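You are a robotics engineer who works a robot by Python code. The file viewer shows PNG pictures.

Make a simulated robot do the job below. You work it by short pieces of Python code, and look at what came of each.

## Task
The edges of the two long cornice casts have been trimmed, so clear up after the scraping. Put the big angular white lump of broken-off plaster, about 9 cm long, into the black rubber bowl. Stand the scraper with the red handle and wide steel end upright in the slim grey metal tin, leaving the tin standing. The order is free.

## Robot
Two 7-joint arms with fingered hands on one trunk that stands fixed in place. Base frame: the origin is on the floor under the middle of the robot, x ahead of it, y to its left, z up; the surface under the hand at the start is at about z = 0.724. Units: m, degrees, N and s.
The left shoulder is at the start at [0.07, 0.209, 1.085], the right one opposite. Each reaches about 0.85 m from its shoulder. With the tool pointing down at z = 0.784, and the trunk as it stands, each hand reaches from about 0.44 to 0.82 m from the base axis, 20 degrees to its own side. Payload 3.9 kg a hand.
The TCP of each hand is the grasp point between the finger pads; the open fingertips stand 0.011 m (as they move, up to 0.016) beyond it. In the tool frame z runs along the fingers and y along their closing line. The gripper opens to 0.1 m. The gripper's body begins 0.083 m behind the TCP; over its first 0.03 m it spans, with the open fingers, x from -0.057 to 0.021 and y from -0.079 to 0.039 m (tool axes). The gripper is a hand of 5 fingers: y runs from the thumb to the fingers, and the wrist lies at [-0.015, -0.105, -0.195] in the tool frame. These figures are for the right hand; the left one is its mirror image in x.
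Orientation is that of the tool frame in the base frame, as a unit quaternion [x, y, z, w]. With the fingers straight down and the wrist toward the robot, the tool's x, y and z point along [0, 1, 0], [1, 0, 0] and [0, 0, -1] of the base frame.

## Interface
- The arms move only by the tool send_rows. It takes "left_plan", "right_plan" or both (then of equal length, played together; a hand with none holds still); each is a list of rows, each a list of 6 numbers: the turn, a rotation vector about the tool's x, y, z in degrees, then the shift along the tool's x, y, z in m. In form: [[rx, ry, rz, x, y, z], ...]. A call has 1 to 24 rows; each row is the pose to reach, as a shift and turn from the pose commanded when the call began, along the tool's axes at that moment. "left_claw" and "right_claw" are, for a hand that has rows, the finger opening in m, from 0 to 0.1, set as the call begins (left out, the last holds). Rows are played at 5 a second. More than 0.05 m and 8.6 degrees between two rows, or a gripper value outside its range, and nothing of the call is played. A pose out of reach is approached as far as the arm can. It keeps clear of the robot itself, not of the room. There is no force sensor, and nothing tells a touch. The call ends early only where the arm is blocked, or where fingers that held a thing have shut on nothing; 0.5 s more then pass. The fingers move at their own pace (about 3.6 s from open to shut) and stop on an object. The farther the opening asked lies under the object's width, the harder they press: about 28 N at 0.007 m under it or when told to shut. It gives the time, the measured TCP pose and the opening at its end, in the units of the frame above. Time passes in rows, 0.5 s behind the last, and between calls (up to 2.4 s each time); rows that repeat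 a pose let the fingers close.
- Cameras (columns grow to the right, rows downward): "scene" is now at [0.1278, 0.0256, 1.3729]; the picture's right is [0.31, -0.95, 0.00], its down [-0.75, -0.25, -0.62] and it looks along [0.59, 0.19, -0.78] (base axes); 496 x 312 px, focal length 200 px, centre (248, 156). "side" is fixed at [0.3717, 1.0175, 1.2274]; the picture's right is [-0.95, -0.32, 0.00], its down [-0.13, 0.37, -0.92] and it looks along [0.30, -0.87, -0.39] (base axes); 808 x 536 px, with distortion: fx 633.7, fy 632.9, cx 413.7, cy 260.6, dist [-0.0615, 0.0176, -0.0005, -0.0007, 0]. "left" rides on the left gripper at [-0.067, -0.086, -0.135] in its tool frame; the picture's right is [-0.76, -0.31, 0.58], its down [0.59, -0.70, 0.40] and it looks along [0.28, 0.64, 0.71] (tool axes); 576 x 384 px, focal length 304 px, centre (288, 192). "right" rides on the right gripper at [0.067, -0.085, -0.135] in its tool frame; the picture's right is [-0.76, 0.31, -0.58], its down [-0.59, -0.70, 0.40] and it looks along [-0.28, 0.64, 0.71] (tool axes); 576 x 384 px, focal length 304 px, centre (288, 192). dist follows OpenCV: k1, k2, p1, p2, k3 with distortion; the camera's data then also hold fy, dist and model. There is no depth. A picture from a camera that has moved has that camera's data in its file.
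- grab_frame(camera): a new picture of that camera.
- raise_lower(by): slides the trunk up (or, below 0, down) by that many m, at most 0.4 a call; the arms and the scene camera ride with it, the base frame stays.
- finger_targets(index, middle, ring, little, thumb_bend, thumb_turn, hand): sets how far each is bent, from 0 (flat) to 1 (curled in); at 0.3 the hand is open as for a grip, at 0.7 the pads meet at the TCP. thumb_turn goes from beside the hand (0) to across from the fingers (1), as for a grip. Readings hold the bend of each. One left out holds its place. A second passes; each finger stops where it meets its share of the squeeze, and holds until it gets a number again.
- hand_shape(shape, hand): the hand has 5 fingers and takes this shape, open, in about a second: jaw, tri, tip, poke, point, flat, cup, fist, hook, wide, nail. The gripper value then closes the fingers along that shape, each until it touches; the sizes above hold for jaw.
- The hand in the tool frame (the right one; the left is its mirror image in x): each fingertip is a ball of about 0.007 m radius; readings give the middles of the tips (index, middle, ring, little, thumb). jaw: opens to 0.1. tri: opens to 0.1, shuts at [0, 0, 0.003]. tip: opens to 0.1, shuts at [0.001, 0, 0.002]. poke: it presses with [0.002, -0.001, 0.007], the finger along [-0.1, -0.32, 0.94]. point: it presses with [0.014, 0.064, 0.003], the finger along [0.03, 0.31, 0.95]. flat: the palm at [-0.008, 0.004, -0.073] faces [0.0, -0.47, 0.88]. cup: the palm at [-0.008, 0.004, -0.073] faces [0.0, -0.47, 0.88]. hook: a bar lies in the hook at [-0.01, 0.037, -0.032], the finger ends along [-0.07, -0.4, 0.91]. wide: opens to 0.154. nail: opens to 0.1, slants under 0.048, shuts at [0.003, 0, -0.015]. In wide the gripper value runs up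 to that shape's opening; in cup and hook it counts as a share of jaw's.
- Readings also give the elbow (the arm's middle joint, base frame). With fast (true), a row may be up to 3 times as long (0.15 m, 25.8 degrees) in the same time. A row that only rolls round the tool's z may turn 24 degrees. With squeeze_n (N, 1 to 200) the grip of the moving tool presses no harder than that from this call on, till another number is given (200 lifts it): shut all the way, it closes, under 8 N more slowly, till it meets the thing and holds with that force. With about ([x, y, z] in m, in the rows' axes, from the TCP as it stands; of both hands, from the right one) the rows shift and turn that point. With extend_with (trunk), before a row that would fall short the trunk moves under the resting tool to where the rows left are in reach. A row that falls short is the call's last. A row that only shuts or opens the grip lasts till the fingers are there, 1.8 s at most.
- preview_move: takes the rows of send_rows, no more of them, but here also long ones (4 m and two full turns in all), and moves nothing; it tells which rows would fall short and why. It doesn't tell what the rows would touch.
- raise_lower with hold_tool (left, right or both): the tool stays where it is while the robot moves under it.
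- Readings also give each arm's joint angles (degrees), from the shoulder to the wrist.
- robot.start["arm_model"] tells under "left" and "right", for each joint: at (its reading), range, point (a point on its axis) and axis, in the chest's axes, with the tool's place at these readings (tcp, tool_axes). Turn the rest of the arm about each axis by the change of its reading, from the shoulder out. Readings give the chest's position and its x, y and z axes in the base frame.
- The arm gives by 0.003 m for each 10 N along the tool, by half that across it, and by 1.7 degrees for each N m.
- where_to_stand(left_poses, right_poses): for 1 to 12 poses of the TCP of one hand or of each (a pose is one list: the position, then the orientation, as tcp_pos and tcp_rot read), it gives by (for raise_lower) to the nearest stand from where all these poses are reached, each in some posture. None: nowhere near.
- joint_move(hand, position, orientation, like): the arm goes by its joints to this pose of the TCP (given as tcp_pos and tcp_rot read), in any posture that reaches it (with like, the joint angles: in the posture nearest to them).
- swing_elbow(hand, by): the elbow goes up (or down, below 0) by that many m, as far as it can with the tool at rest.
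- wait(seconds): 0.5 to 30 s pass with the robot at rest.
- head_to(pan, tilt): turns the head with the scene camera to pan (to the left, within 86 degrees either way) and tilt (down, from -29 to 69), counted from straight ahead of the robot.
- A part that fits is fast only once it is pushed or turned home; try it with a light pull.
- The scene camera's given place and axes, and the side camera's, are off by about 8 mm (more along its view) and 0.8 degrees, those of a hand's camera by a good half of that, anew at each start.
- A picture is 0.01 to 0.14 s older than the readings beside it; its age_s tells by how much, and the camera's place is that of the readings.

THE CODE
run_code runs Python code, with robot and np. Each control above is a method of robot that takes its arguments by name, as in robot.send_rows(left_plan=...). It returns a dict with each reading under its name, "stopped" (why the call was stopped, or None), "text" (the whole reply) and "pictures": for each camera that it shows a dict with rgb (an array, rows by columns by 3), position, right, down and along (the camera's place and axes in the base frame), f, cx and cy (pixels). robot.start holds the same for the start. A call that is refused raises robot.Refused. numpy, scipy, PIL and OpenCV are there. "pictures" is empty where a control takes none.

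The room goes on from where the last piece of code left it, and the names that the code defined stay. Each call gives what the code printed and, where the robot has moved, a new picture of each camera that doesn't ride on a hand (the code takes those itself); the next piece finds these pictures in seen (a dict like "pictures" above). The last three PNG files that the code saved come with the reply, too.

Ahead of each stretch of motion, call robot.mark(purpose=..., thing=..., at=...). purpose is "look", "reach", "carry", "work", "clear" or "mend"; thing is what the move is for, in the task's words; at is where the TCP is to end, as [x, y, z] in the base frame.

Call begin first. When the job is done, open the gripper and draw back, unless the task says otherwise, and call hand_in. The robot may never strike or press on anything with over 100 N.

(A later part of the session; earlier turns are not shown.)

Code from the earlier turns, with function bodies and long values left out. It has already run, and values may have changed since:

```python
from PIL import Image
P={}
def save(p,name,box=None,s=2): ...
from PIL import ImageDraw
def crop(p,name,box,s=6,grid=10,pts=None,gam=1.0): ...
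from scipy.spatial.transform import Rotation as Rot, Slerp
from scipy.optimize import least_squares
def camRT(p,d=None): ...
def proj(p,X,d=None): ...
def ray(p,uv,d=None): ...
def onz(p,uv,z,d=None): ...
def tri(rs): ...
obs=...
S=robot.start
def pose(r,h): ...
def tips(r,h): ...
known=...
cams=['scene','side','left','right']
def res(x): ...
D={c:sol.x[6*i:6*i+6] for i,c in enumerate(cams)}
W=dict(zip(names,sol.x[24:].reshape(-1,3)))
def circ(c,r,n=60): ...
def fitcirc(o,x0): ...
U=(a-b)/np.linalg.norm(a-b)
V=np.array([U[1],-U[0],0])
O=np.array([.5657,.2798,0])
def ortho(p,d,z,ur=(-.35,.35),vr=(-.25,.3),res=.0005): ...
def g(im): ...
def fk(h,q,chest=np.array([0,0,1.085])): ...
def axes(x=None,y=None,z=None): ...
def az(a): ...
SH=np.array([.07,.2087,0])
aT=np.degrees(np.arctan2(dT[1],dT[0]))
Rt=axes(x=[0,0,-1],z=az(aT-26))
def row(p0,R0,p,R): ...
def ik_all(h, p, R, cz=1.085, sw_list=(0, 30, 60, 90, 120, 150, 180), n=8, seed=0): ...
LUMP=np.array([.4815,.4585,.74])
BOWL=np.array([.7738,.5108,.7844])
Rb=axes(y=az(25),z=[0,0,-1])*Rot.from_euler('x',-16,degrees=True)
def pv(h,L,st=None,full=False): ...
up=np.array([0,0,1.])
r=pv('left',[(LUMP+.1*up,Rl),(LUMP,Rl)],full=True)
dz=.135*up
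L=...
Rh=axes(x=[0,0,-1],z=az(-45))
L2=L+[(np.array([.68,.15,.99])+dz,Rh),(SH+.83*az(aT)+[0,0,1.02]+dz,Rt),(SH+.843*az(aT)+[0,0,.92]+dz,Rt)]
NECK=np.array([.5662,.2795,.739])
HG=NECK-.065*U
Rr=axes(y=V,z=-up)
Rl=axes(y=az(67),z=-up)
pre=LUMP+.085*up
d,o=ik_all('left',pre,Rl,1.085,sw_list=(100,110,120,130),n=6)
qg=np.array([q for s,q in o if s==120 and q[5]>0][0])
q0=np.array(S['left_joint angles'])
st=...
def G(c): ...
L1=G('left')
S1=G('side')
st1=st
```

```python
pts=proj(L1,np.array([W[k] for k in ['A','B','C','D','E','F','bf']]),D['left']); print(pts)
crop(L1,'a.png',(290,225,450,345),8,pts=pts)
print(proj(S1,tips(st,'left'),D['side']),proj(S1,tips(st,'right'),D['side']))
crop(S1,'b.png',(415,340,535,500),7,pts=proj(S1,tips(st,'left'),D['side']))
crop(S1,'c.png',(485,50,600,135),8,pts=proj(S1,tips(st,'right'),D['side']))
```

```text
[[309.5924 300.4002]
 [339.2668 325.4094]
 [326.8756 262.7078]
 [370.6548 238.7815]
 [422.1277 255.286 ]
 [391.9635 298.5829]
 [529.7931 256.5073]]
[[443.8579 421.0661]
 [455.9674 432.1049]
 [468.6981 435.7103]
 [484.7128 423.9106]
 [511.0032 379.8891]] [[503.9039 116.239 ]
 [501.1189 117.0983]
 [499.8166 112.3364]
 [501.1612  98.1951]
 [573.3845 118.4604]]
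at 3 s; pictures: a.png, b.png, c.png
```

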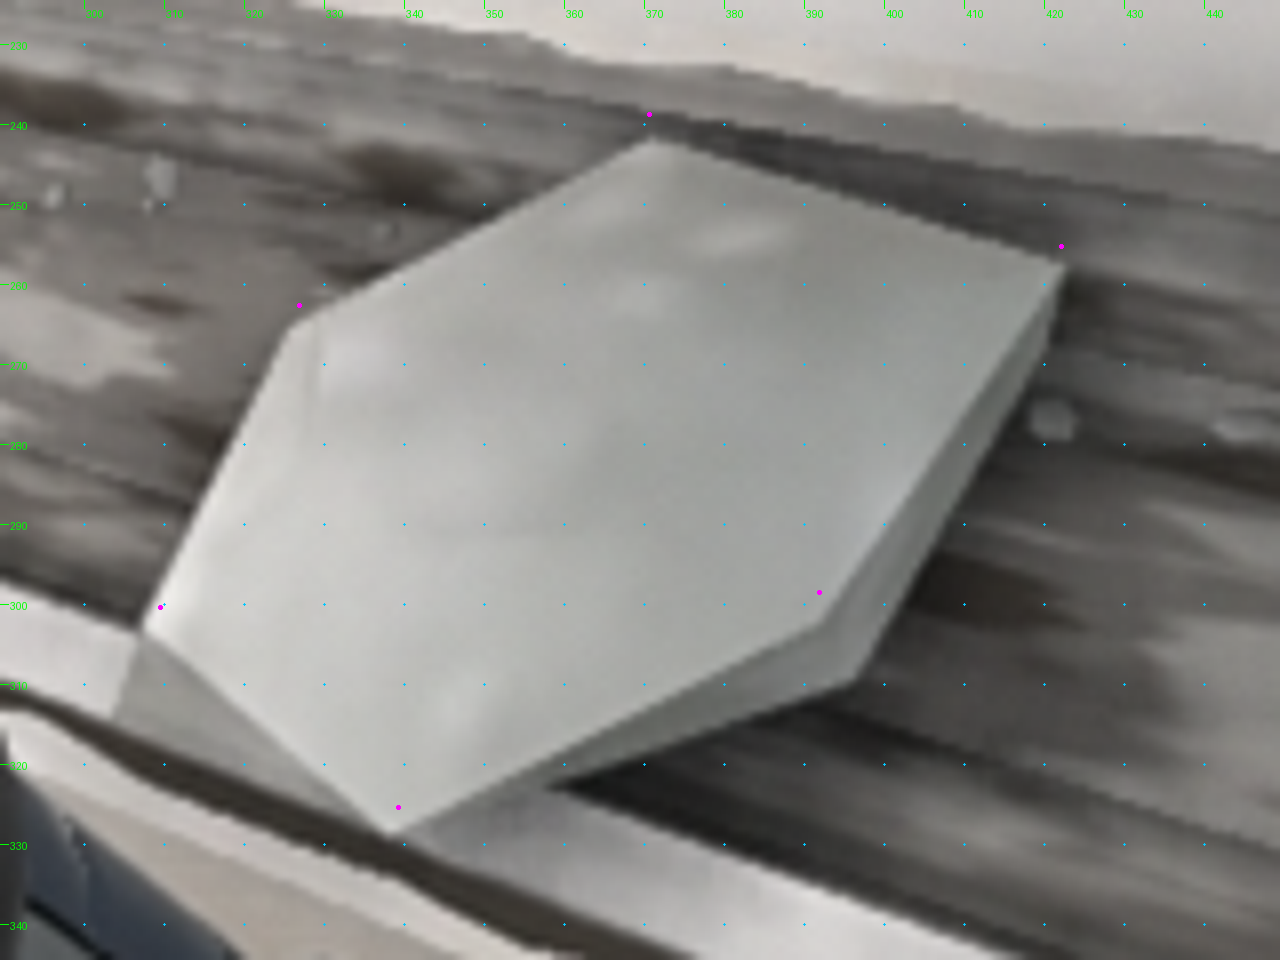

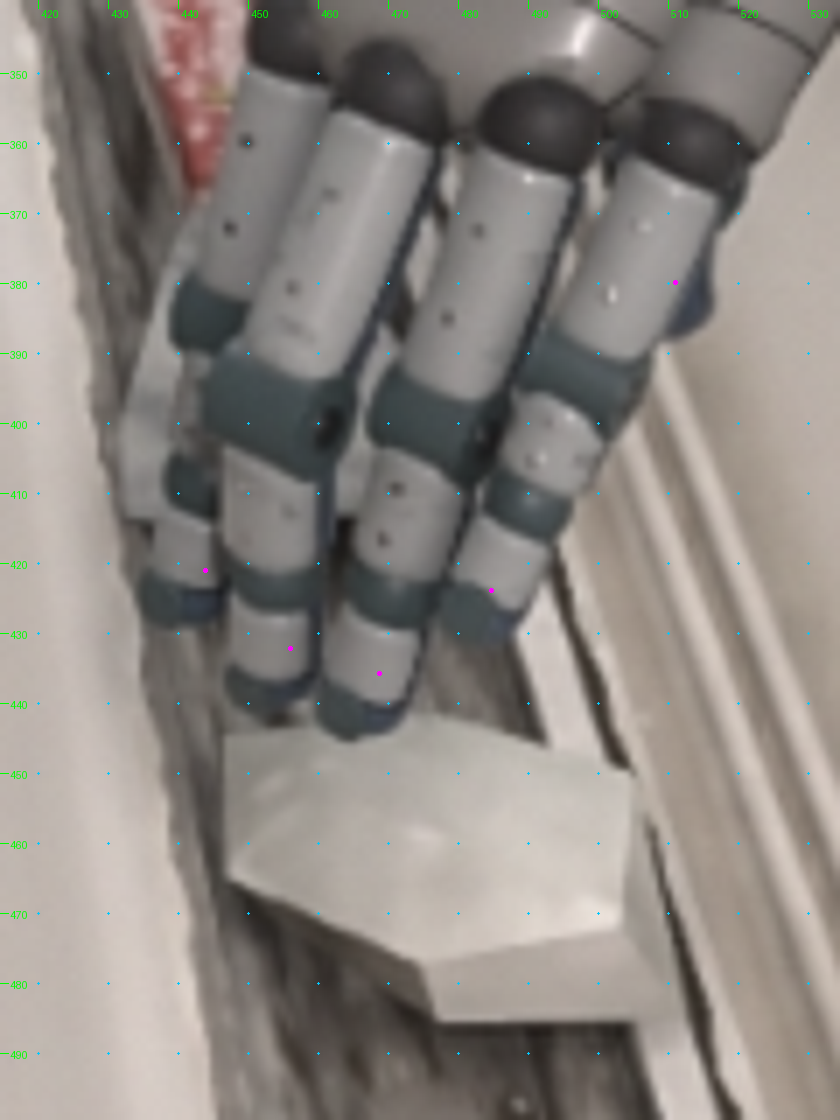

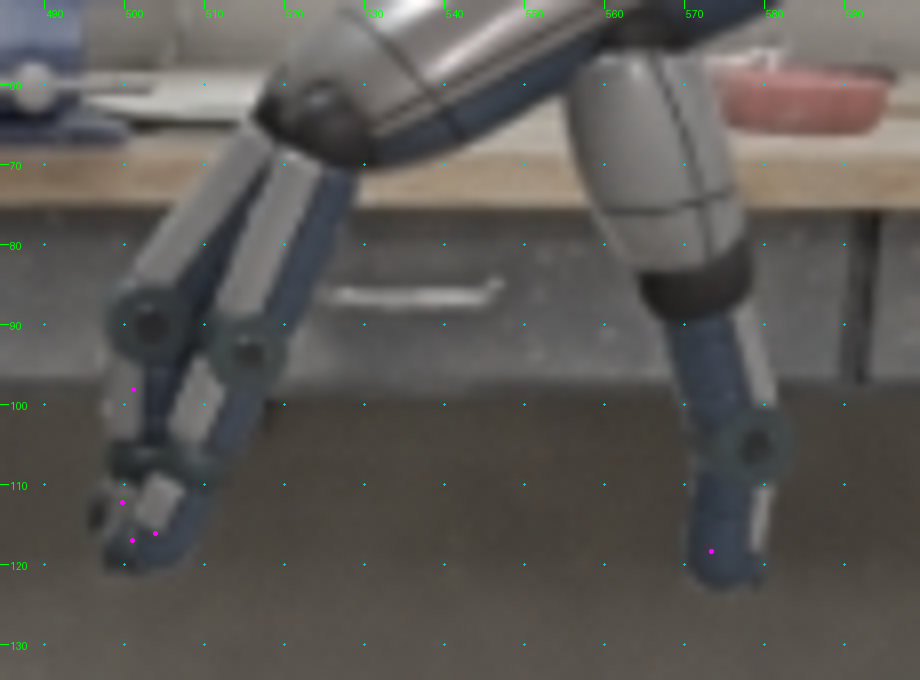

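```python
VW={c:(c,P[c]) for c in cams}; VW['L1']=('left',L1)
for k,uv in dict(A=(307.3,303.3),B=(338,329),C=(325.6,265.2),D=(371,241.7),E=(422.7,257.7),F=(391.7,302.3),bf=(529,259.3)).items(): obs[k]['L1']=uv
obs['chip']=dict(left=(364.3,285.5),L1=(421,277))
obs['Fb']=dict(left=(366,305.5),L1=(396.3,309.7))
obs['chip2']=dict(side=(488.7,497.2),L1=(309.3,246.7))
obs['spot']=dict(left=(380.7,228),L1=(546.5,216.5),side=(408.5,418))
obs['chip3']=dict(left=(252,228.5),L1=(339,72))
T=tips(st1,'left'); known+=[(T[0],'side',(440.7,423.3)),(T[1],'side',(453,435)),(T[2],'side',(466,438.5)),(T[3],'side',(482.7,426.3)),(tips(st1,'right')[4],'side',(574.7,118.7))]
T=tips(S,'left'); known+=[(T[1],'left',(258,193.5)),(T[2],'left',(237,205))]
T=tips(S,'right'); known+=[(T[1],'right',(323.5,187.7)),(T[2],'right',(344,199))]
def BA(verbose=True):
    global D,W
    names=list(obs); vs=[v for v in VW if VW[v][0] in('left','right') or (VW[v][0]=='scene' and v!='scene')]; nv=len(vs)
    X0=np.array([tri([ray(VW[v][1],uv,D[VW[v][0]]) for v,uv in obs[n].items()]) for n in names])
    def un(x):
        Dd={c:x[6*i:6*i+6] for i,c in enumerate(cams)}; E={v:x[24+6*i:30+6*i] for i,v in enumerate(vs)}
        return Dd,E,x[24+6*nv:].reshape(-1,3)
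    def res(x):
        Dd,E,X=un(x); r=[]
        for v,(c,p) in VW.items():
            ii=[i for i,n in enumerate(names) if v in obs[n]]
            if ii: r+=list(((proj(p,X[ii],Dd[c]+E.get(v,0))-[obs[names[i]][v] for i in ii])/.5).ravel())
        for Xk,v,uv in known: r+=list((proj(VW[v][1],Xk,Dd[VW[v][0]])[0]-uv)/(2.5 if VW[v][0] in('left','right') else 1.3))
        for c in cams:
            k=1 if c in('scene','side') else .55
            r+=list(Dd[c][:3]/np.radians(.6*k))+list(Dd[c][3:]/(np.array([.005,.005,.009])*k))
        for v in vs: r+=list(E[v][:3]/np.radians(.1))+list(E[v][3:]/.0006)
        return np.array(r)
    sol=least_squares(res,np.r_[np.concatenate([D[c] for c in cams]),np.zeros(6*nv),X0.ravel()],loss='soft_l1',f_scale=2,x_scale=.01)
    D,E,X=un(sol.x); W=dict(zip(names,X))
    for c in cams: print(c,np.degrees(D[c][:3]),D[c][3:])
    if verbose:
        for n in names: print(n,W[n],[np.round(proj(VW[v][1],W[n],D[VW[v][0]]+E.get(v,0))[0]-uv,1).tolist() for v,uv in obs[n].items()])
        print([(v,np.round(proj(VW[v][1],Xk,D[VW[v][0]])[0]-uv,1).tolist()) for Xk,v,uv in known])
BA()
```

```text
scene [0.4187 0.2434 0.2116] [ 0.0022 -0.0014  0.0095]
side [ 0.2174  0.2336 -0.295 ] [0.0048 0.0025 0.0042]
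left [-0.1376 -0.1174 -0.1776] [-0.0028 -0.0008  0.0075]
right [-0.1508 -0.3265 -0.1532] [-0.001   0.0012 -0.0016]
riv1 [0.5749 0.2547 0.7516] [[-0.1, -0.0], [0.0, 0.1], [0.1, -0.1]]
riv2 [0.5948 0.2088 0.7517] [[-0.1, -0.1], [-0.0, 0.1], [0.0, 0.0]]
bn [0.4931 0.3604 0.7424] [[0.3, 0.1], [-0.1, -0.3], [-0.0, 0.3]]
bf [0.5526 0.3864 0.7418] [[0.6, 0.4], [-0.6, -1.2], [0.1, 0.2]]
A [0.4463 0.475  0.7546] [[0.3, -0.1], [-0.5, 0.3], [0.0, 0.2], [0.4, -0.2]]
B [0.4507 0.444  0.7581] [[0.5, 0.0], [0.1, -0.2], [-0.4, -0.2], [0.1, -0.1]]
C [0.4752 0.4855 0.7476] [[-0.5, -0.2], [-0.0, 1.2], [0.1, -0.1]]
D [0.5103 0.4697 0.7412] [[0.0, 0.0], [0.4, -0.1], [-0.2, -0.1]]
E [0.5212 0.4336 0.7392] [[-0.2, 0.0], [0.0, -0.3], [0.7, -0.3], [-0.2, 0.2]]
F [0.4859 0.4295 0.7496] [[0.1, -0.0], [0.2, 0.0], [-0.0, -0.1]]
pbn [0.9534 0.2803 0.7021] [[-0.3, -0.3], [0.2, 0.2], [-0.2, 0.3], [-0.6, -0.1]]
ptn [0.9803 0.2461 0.8507] [[-0.1, -0.1], [-0.0, 0.0], [-0.0, 0.4]]
pbf [1.119  0.4407 0.7032] [[0.1, 0.1], [-0.0, -0.1], [0.0, -0.3]]
ptf [1.1507 0.4068 0.852 ] [[0.0, 0.0], [0.0, -0.2]]
cap1 [1.0844 0.2877 0.9985] [[0.0, 0.1], [0.0, -0.2]]
cap2 [1.1057 0.1714 0.9981] [[-0.0, -0.0], [-0.1, 0.2], [0.1, -0.0]]
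cap3 [1.1427 0.0529 0.9983] [[-0.0, 0.0], [-0.1, 0.2], [0.2, -0.0]]
tin [0.9545 0.0842 0.8013] [[-0.0, -0.1], [-0.3, 0.0], [0.4, -0.3]]
red [0.8963 0.3319 0.7027] [[-0.0, -0.0], [0.1, -0.0], [-0.1, -0.1], [0.2, 0.1]]
chip [0.5102 0.4304 0.7293] [[0.1, -0.0], [-0.0, -0.0]]
Fb [0.4829 0.4279 0.7397] [[0.4, -0.1], [-0.2, -0.1]]
chip2 [0.4759 0.5117 0.7422] [[-21.1, -0.1], [-0.4, 1.0]]
spot [0.5822 0.3927 0.7332] [[-0.1, 0.4], [0.2, -0.2], [0.4, 0.2]]
chip3 [0.6656 0.6604 0.7025] [[-0.0, -0.0], [-0.0, 0.0]]
[('side', [-0.5, 1.1]), ('scene', [0.1, -0.3]), ('scene', [-0.2, 0.0]), ('left', [-1.0, 0.0]), ('right', [1.0, -0.1]), ('side', [0.8, 0.1]), ('side', [0.7, -0.3]), ('side', [0.5, -0.1]), ('side', [-0.1, 0.3]), ('side', [-1.0, -0.0]), ('left', [1.4, 0.5]), ('left', [-1.2, -1.2]), ('right', [-1.1, -0.5]), ('right', [0.7, 0.6])]
at 3 s; pictures: none, as the robot has not moved
```

```python
del obs['chip2']; obs['Ab']=dict(side=(511,485),L1=(303.5,314.5))
BA(False)
for k in ['A','B','C','D','E','F','Fb','Ab','chip','riv1','riv2','bn','bf','tin']: print(k,W[k],'u,v',(W[k]-O)@U,(W[k]-O)@V)
rows=[]
for v in ['side','L1','left','right','scene']:
    c,p=VW[v]; ur=(-.2,-.13) if v=='right' else (.112,.16)
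    im=ortho(p,D[c],.742,ur=ur,vr=(-.07,.07),res=.0002)[:, :230]; rows.append(im)
im=Image.fromarray(np.hstack(rows)); d=ImageDraw.Draw(im)
for v in np.arange(-.06,.07,.01): y=(.07-v)/.0002; d.line([0,y,15,y],fill=(255,0,0)); d.text((16,y-5),'%.2f'%v,fill=(255,0,0))
im.save('a.png')
for v in VW: c,p=VW[v]; t=camRT(p,D[c])[1]; print(v,(t-O)@V,t[2])
Image.fromarray(np.vstack([ortho(VW[v][1],D[VW[v][0]],.729,ur=(.05,.33),vr=(-.05,.05),res=.00025) for v in ['side','L1','left']])).save('b.png')
```

```text
scene [0.4011 0.2818 0.2621] [ 0.0018 -0.0015  0.0092]
side [ 0.1602  0.1417 -0.33  ] [0.0058 0.0018 0.0038]
left [-0.0659 -0.0521 -0.1286] [-0.0029 -0.0006  0.0081]
right [-0.2132 -0.3091 -0.1103] [-0.0011  0.001  -0.0018]
A [0.4466 0.4752 0.7546] u,v 0.2266069804971232 -0.03171771416373183
B [0.451  0.4442 0.758 ] u,v 0.19643350453518243 -0.03995842121881111
C [0.4755 0.4856 0.7475] u,v 0.2246477697982115 -0.0010415609174864345
D [0.5105 0.4698 0.7411] u,v 0.19627389859962405 0.02483316576902045
E [0.5214 0.4337 0.7391] u,v 0.1588167900176399 0.020457656823296925
F [0.4861 0.4297 0.7495] u,v 0.16916820737177535 -0.013471947295768793
Fb [0.4832 0.4281 0.7394] u,v 0.1688689467757338 -0.01675475058169431
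Ab [0.4351 0.4793 0.7427] u,v 0.23493839561255164 -0.04066088804992742
chip [0.5105 0.4306 0.7291] u,v 0.16034908051579724 0.009239478198309795
riv1 [0.5751 0.2548 0.7512] u,v -0.026697291059506006 -0.0013467026846101073
riv2 [0.595  0.2088 0.7512] u,v -0.07676966306282669 -0.0012704682039540195
bn [0.4932 0.3606 0.7423] u,v 0.10292952798691396 -0.0344744975367338
bf [0.5527 0.3865 0.7417] u,v 0.10312187113228397 0.030466493343649072
tin [0.956  0.0837 0.8003] u,v -0.33496578955093614 0.28029399936331456
scene -0.496168910864295 1.3666293738738953
side 0.10900338541034262 1.2242372342301155
left -0.14018506485220364 1.1331726552950987
right -0.25150488136732 1.1857515378789432
L1 -0.02172785985060205 0.9551968692025947
at 3 s; pictures: a.png, b.png
```

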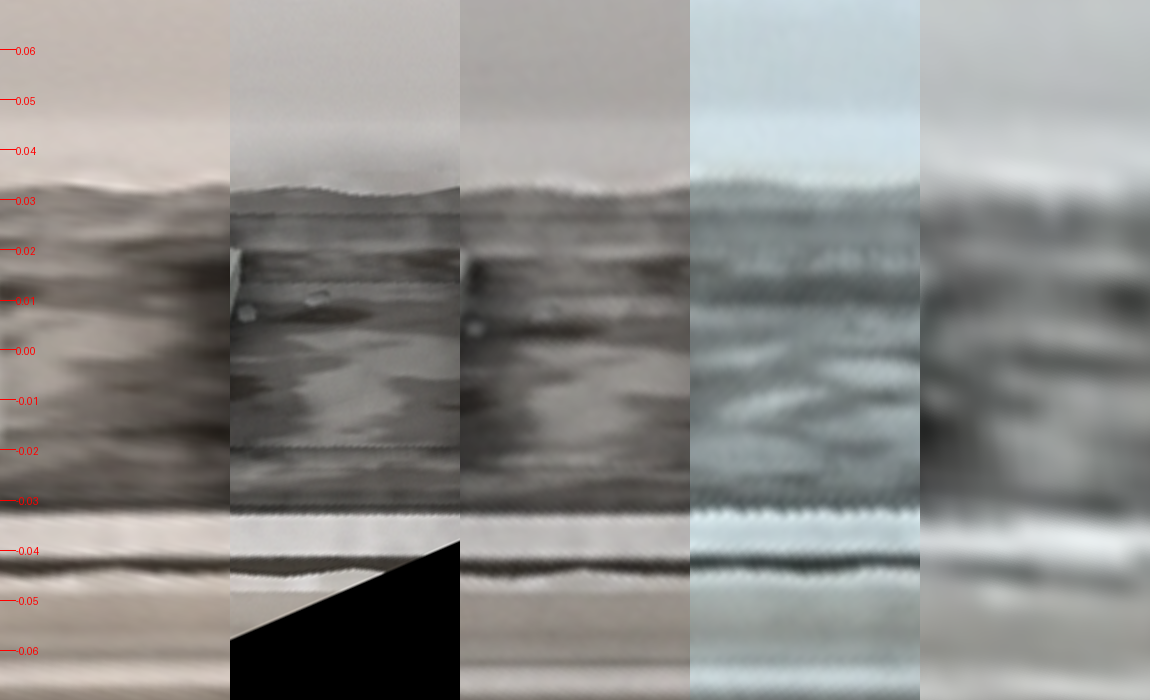

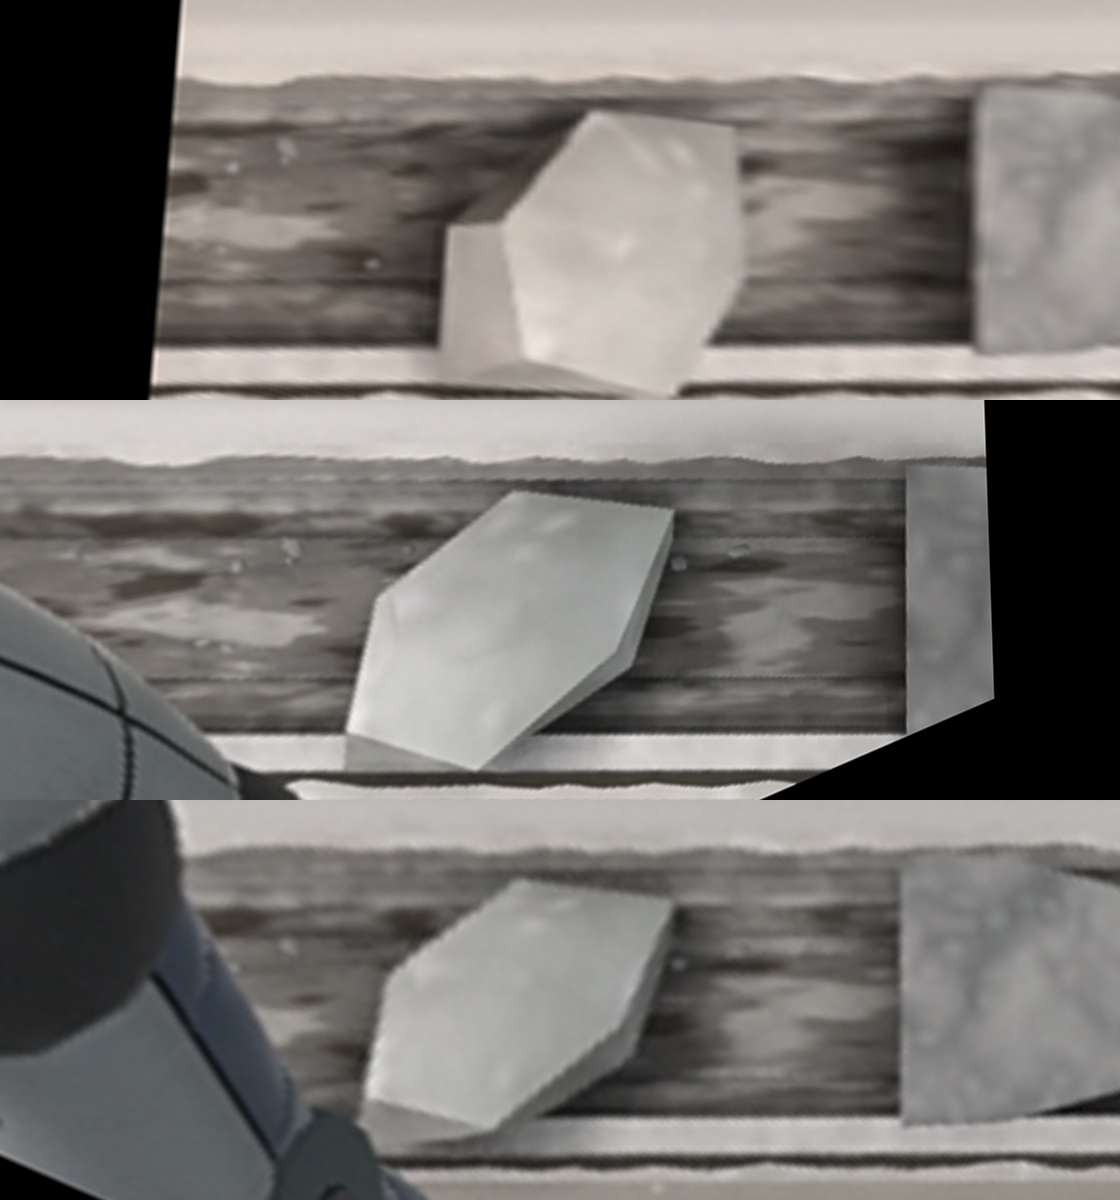

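```python
from scipy.interpolate import CubicSpline, PchipInterpolator
from scipy.spatial.transform import RotationSpline
CMD={'left':(pre.copy(),Rl),'right':pose(S,'right')}
def uv(u,v,z): return O+u*U+v*V+z*up
def mkpath(start,wps,n=None,dp=.03,da=6.5):
    L=[start]+list(wps); Pp=np.array([w[0] for w in L]); Rs=Rot.concatenate([w[1] for w in L])
    seg=np.array([max(np.linalg.norm(Pp[i+1]-Pp[i])/dp,np.degrees((Rs[i].inv()*Rs[i+1]).magnitude())/da,.2) for i in range(len(L)-1)])
    s=np.r_[0,np.cumsum(seg)]
    if n is None: n=int(np.ceil(s[-1]*1.2))+1
    t=np.arange(1,n+1)/n; e=(.55*t+.45*(3*t*t-2*t**3))*s[-1]
    pp=PchipInterpolator(s,Pp)(e); q=Rs.as_quat()
    for i in range(1,len(q)):
        if q[i]@q[i-1]<0:q[i]*=-1
    RR=Rot.from_quat(PchipInterpolator(s,q)(e))
    return [(pp[i],RR[i]) for i in range(n)]
def rows_of(h,path): return [row(*CMD[h],p,R) for p,R in path]
def show(r,hs):
    print('t',r['t'],'stopped',r['stopped'],'chest',r['chest position'])
    for h in hs:
        p,R=pose(r,h); print(h,p,'err',p-CMD[h][0],round(np.degrees((R.inv()*CMD[h][1]).magnitude()),2),'w',r[h+'_gripper_width'],r[h+'_bend'],'q',r[h+'_joint angles'],'elb',r[h+'_elbow']); print('  tips',r[h+'_fingertips'])
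    for l in r['text'].split('\n'):
        if not l.startswith(('left_','right_','t:','chest','head','trunk')): print('  >',l)
def play(paths,preview=False,**kw):
    global st
    a={h+'_plan':rows_of(h,p) for h,p in paths.items()}
    r=robot.preview_move(**a); ok='every row is in reach' in r['text']
    if preview or not ok:
        print([len(p) for p in paths.values()],r['text'])
        if not preview: raise RuntimeError('not played')
        return ok
    st=robot.send_rows(**a,**kw)
    for h,p in paths.items(): CMD[h]=p[-1]
    show(st,paths); return st
def go(h,wps,n=None,dp=.03,da=6.5,**kw): return play({h:mkpath(CMD[h],wps,n,dp,da)},**kw)
Rg=axes(y=az(103),z=-up); pg=uv(.197,0,.746)
robot.mark(purpose='reach',thing='big angular white lump of plaster',at=list(map(float,pg)))
go('left',[(pg+.03*up,Rg),(pg,Rg)],n=11,left_claw=.08)
L2=G('left'); S2=G('side'); save(L2,'a.png'); crop(S2,'b.png',(400,400,560,536),6,grid=20)
T=tips(st,'left'); print(np.c_[(T-O)@U,(T-O)@V,T[:,2]])
```

```text
t 5.9 stopped None chest [-0.0001, -0.0013, 1.0853]
left [0.4882 0.4586 0.7461] err [ 0.0008 -0.002   0.0001] 0.36 w 0.0793 [0.38, 0.38, 0.38, 0.4, 0.38, 0.99] q [119.9, 51.5, 22.9, 93.3, 54.5, 88.7, -65.3] elb [0.248, 0.4278, 1.1582]
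  tips [[-0.0057, 0.0464, 0.0027], [0.0108, 0.0467, 0.0043], [0.027, 0.0463, -0.0007], [0.0427, 0.0459, -0.0173], [0.0007, -0.0475, 0.0025]]
  > left joints allow a turn about the tool's z of: [330.0, -240.0]
[[ 0.2394  0.0141  0.7435]
 [ 0.2428 -0.0021  0.7418]
 [ 0.2454 -0.0181  0.7468]
 [ 0.2479 -0.0336  0.7633]
 [ 0.1483 -0.0096  0.7435]]
at 6 s; pictures: scene, side, a.png, b.png
```

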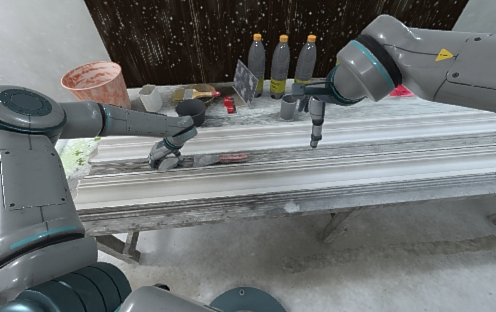

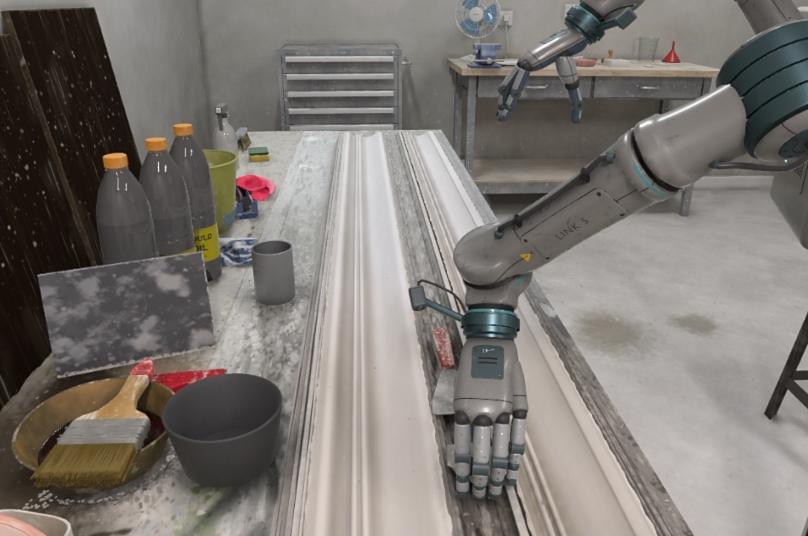

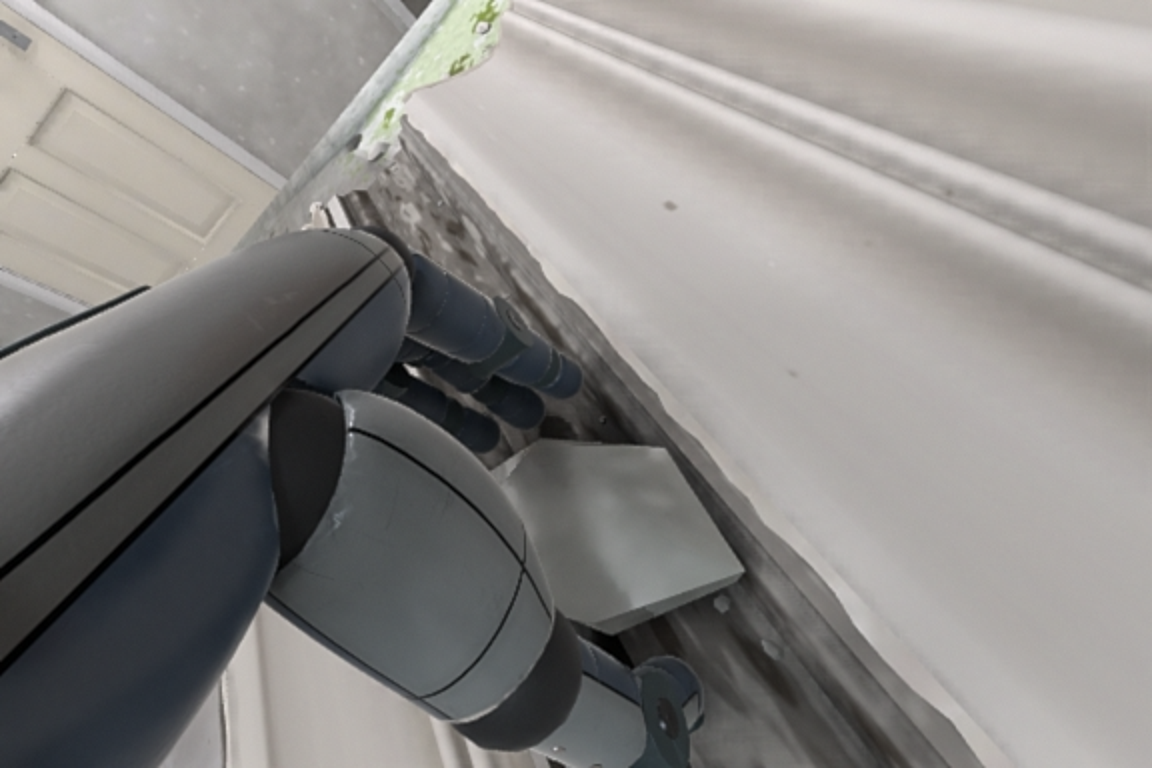

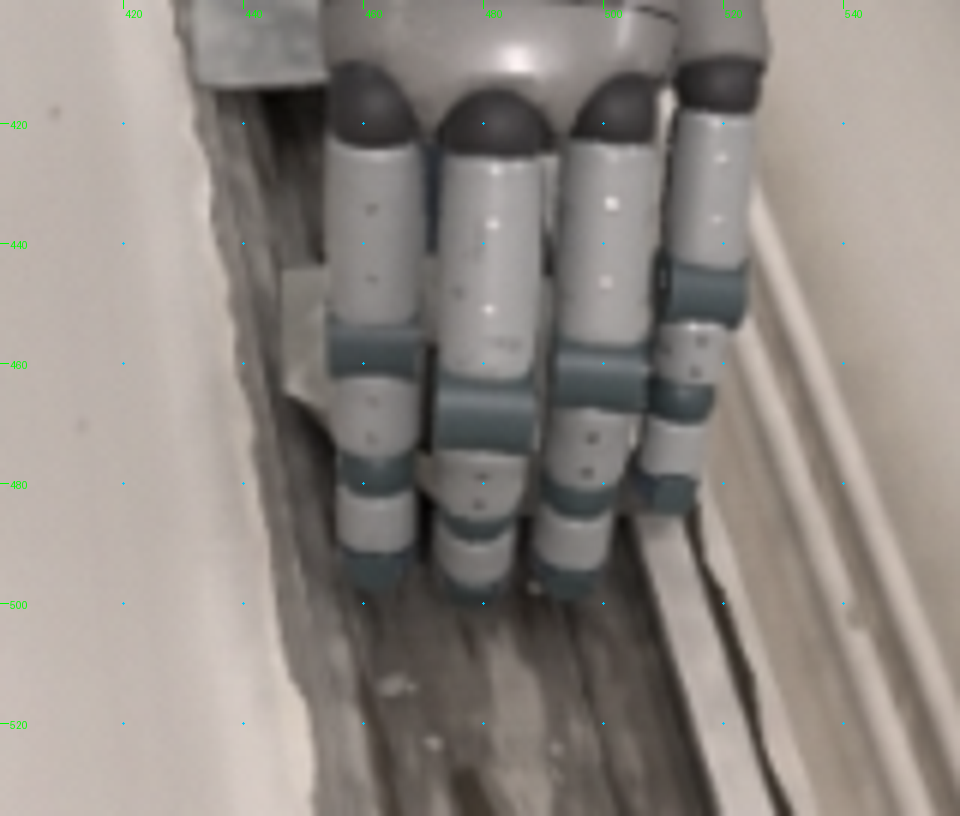

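```python
print(proj(L2,np.array([W[k] for k in ['C','D','E','F','Fb','chip']]),D['left'])*2)
pg=uv(.1995,0,.7400)
robot.mark(purpose='reach',thing='big angular white lump of plaster',at=list(map(float,pg)))
play({'left':[(pg,Rg)]})
play({'left':[(pg,Rg)]},left_claw=0,squeeze_n=15)
L3=G('left'); save(L3,'a.png')
```

```text
[[538.0899 434.2784]
 [661.8106 443.5658]
 [740.6629 567.3408]
 [590.6102 619.246 ]
 [604.8217 633.8217]
 [718.7907 600.2639]]
t 6.4 stopped None chest [-0.0002, -0.0016, 1.0854]
left [0.4876 0.4604 0.7421] err [ 0.0011 -0.0025  0.0021] 0.27 w 0.0792 [0.38, 0.38, 0.38, 0.4, 0.38, 0.99] q [119.2, 51.6, 23.0, 92.9, 54.5, 88.2, -64.8] elb [0.2472, 0.429, 1.1536]
  tips [[-0.0057, 0.0464, 0.0027], [0.0108, 0.0467, 0.0043], [0.027, 0.0463, -0.0007], [0.0427, 0.0459, -0.0173], [0.0007, -0.0475, 0.0025]]
  > left joints allow a turn about the tool's z of: [330.0, -240.0]
t 9.5 stopped None chest [-0.0015, -0.0022, 1.0844]
left [0.4883 0.4596 0.7436] err [ 0.0018 -0.0033  0.0036] 0.49 w 0.0358 [0.66, 0.59, 0.58, 0.62, 0.49, 1.0] q [119.6, 52.1, 23.1, 93.1, 54.7, 88.0, -65.2] elb [0.2447, 0.4285, 1.1532]
  tips [[-0.0047, 0.0126, 0.0025], [0.0111, 0.022, 0.0022], [0.0269, 0.0234, 0.0005], [0.0442, 0.0186, -0.0111], [-0.0003, -0.0385, 0.0043]]
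  > left joints allow a turn about the tool's z of: [330.0, -240.0]
at 10 s; pictures: scene, side, a.png
```

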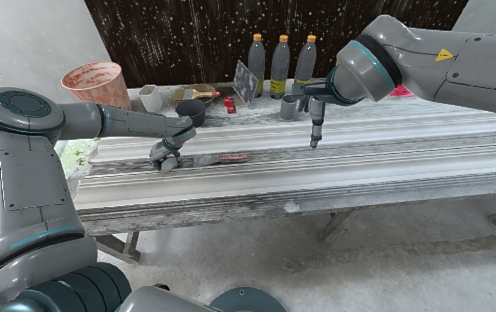

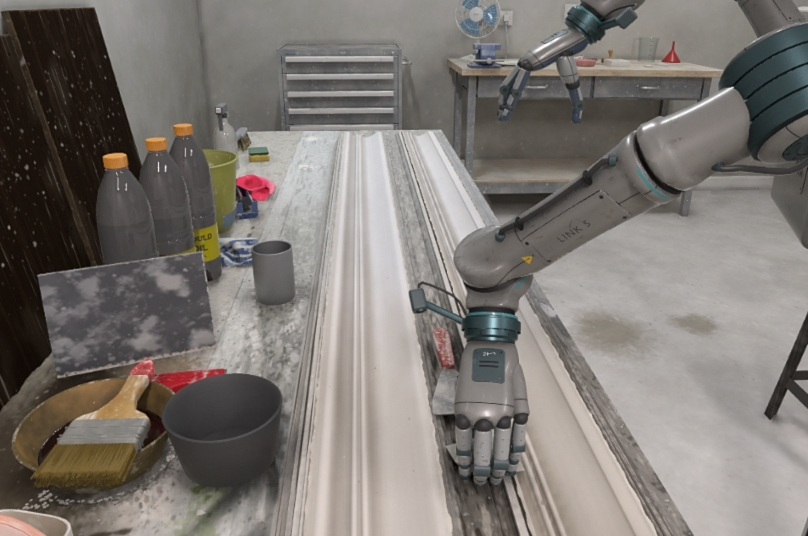

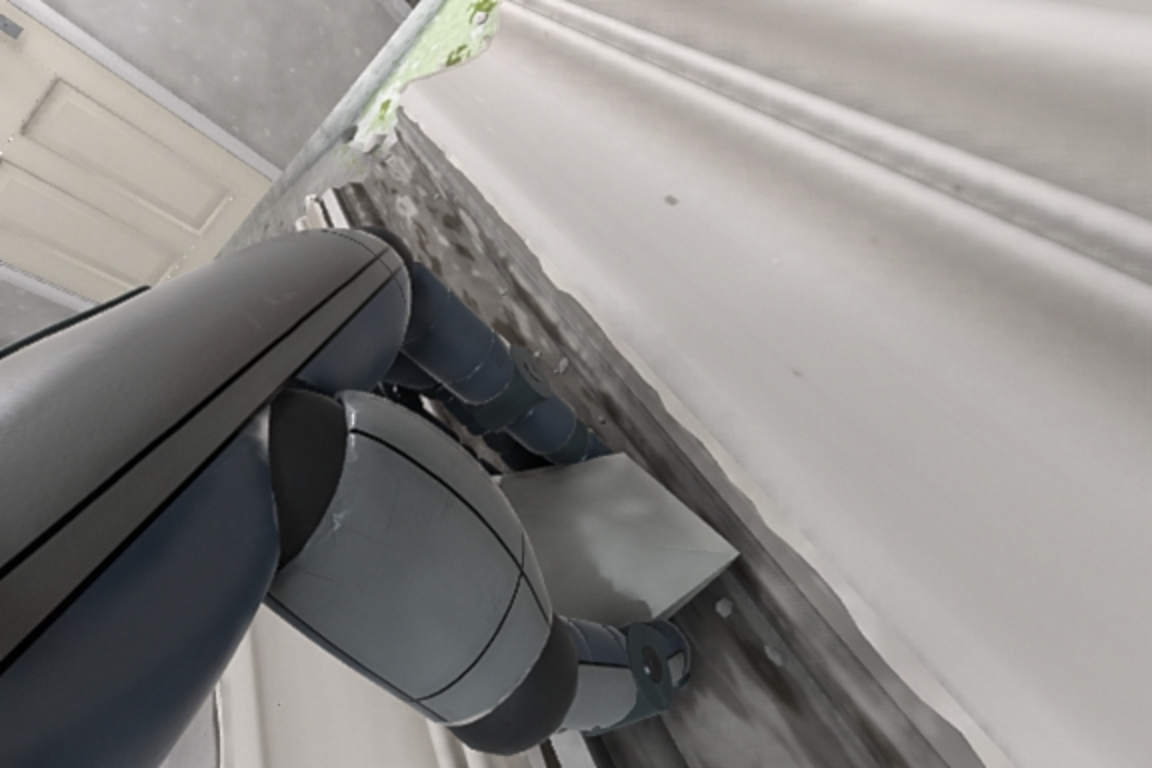

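```python
robot.mark(purpose='carry',thing='big angular white lump of plaster',at=[.772,.51,.755])
go('left',[(pg+.03*up,Rg),(pg+.075*up+[.015,.003,0],axes(y=az(95),z=-up))],n=6)
L4=G('left'); S4=G('side'); C4=G('scene'); st4=st
crop(L4,'a.png',(200,170,420,384),5,gam=.8); crop(S4,'b.png',(410,340,530,470),8); crop(C4,'c.png',(135,110,215,180),12)
```

```text
t 10.8 stopped stopped in row 5 (left hand): the held thing left the tool; the commanded pose is now the measured one chest [-0.0002, 0.0002, 1.0857]
left [0.4932 0.4641 0.797 ] err [-0.0083 -0.0018 -0.018 ] 4.64 w 0.0087 [0.71, 0.64, 0.66, 0.65, 0.64, 1.0] q [130.6, 53.1, 19.1, 96.8, 54.2, 92.0, -72.9] elb [0.2269, 0.432, 1.1827]
  tips [[-0.0051, 0.0043, 0.0008], [0.0116, 0.0138, 0.0044], [0.0271, 0.0126, 0.0007], [0.043, 0.0147, -0.011], [-0.0002, -0.0157, 0.003]]
  > left joints allow a turn about the tool's z of: [90.0, -250.0]
  > stopped in row 5 (left hand): the held thing left the tool; the commanded pose is now the measured one
at 11 s; pictures: scene, side, a.png, b.png, c.png
```

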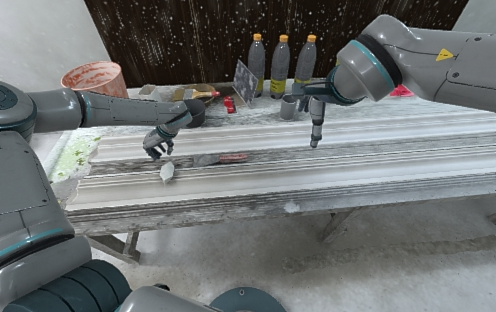

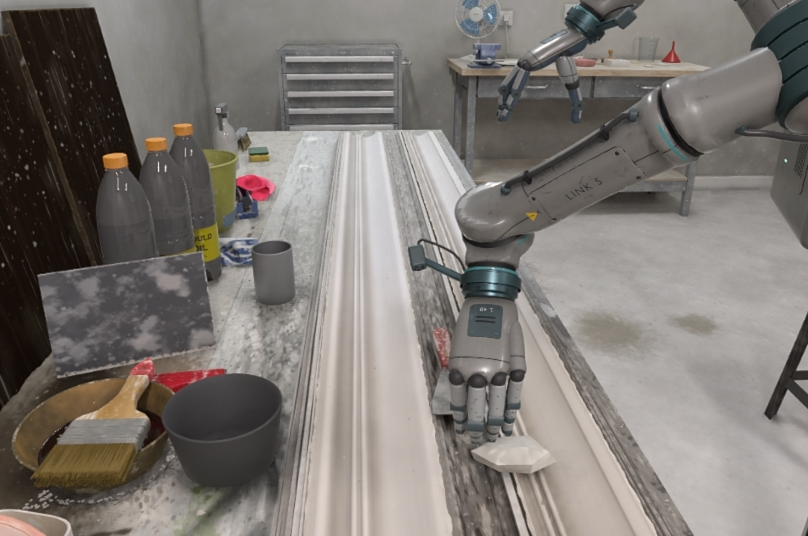

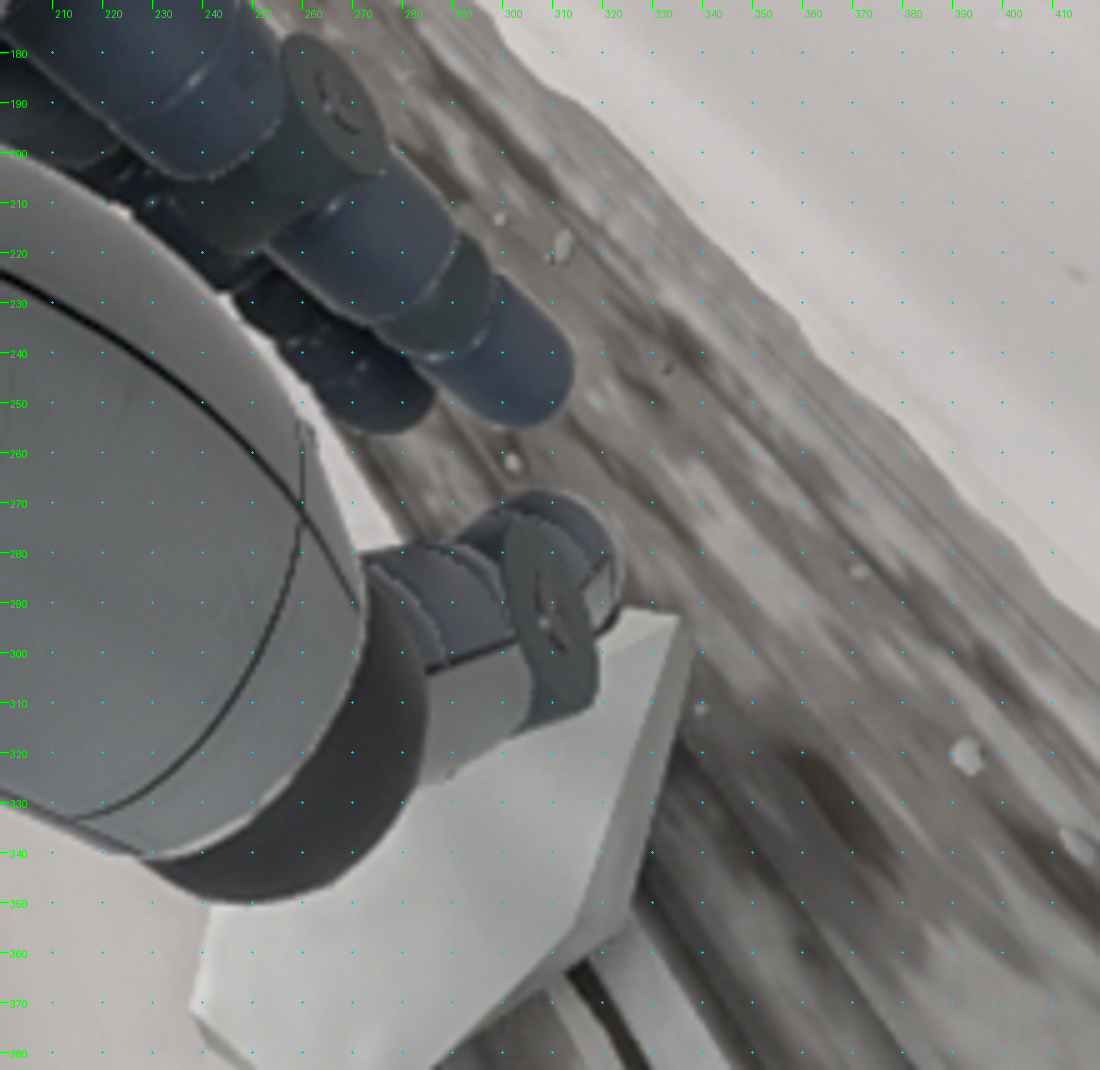

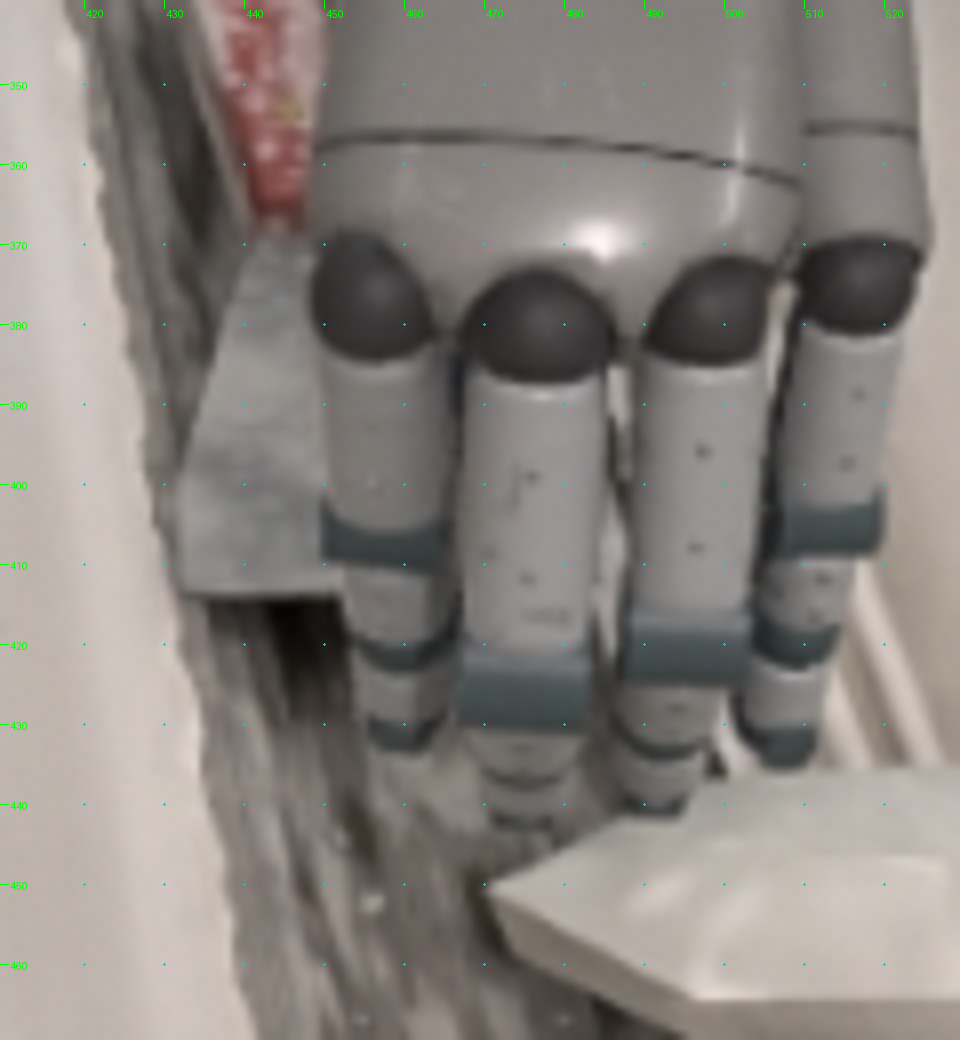

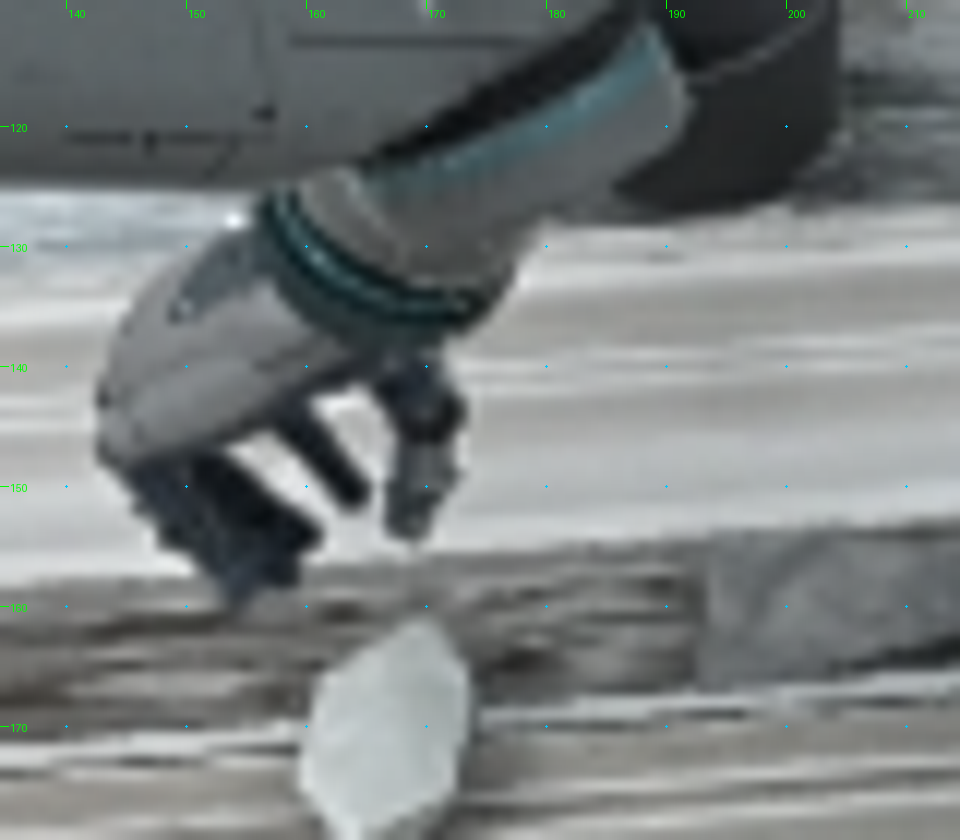

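```python
CMD['left']=pose(st,'left')
L4=G('left'); S4=G('side'); r=robot.grab_frame(camera='scene'); C4=r['pictures']['scene']; print(r['text'])
crop(L4,'a.png',(220,270,360,384),8,gam=1.2); crop(S4,'b.png',(460,420,570,490),11,gam=1.5); crop(C4,'c.png',(145,150,190,195),20,gam=1.5,grid=5)
```

```text
taken
at 11 s; pictures: a.png, b.png, c.png
```

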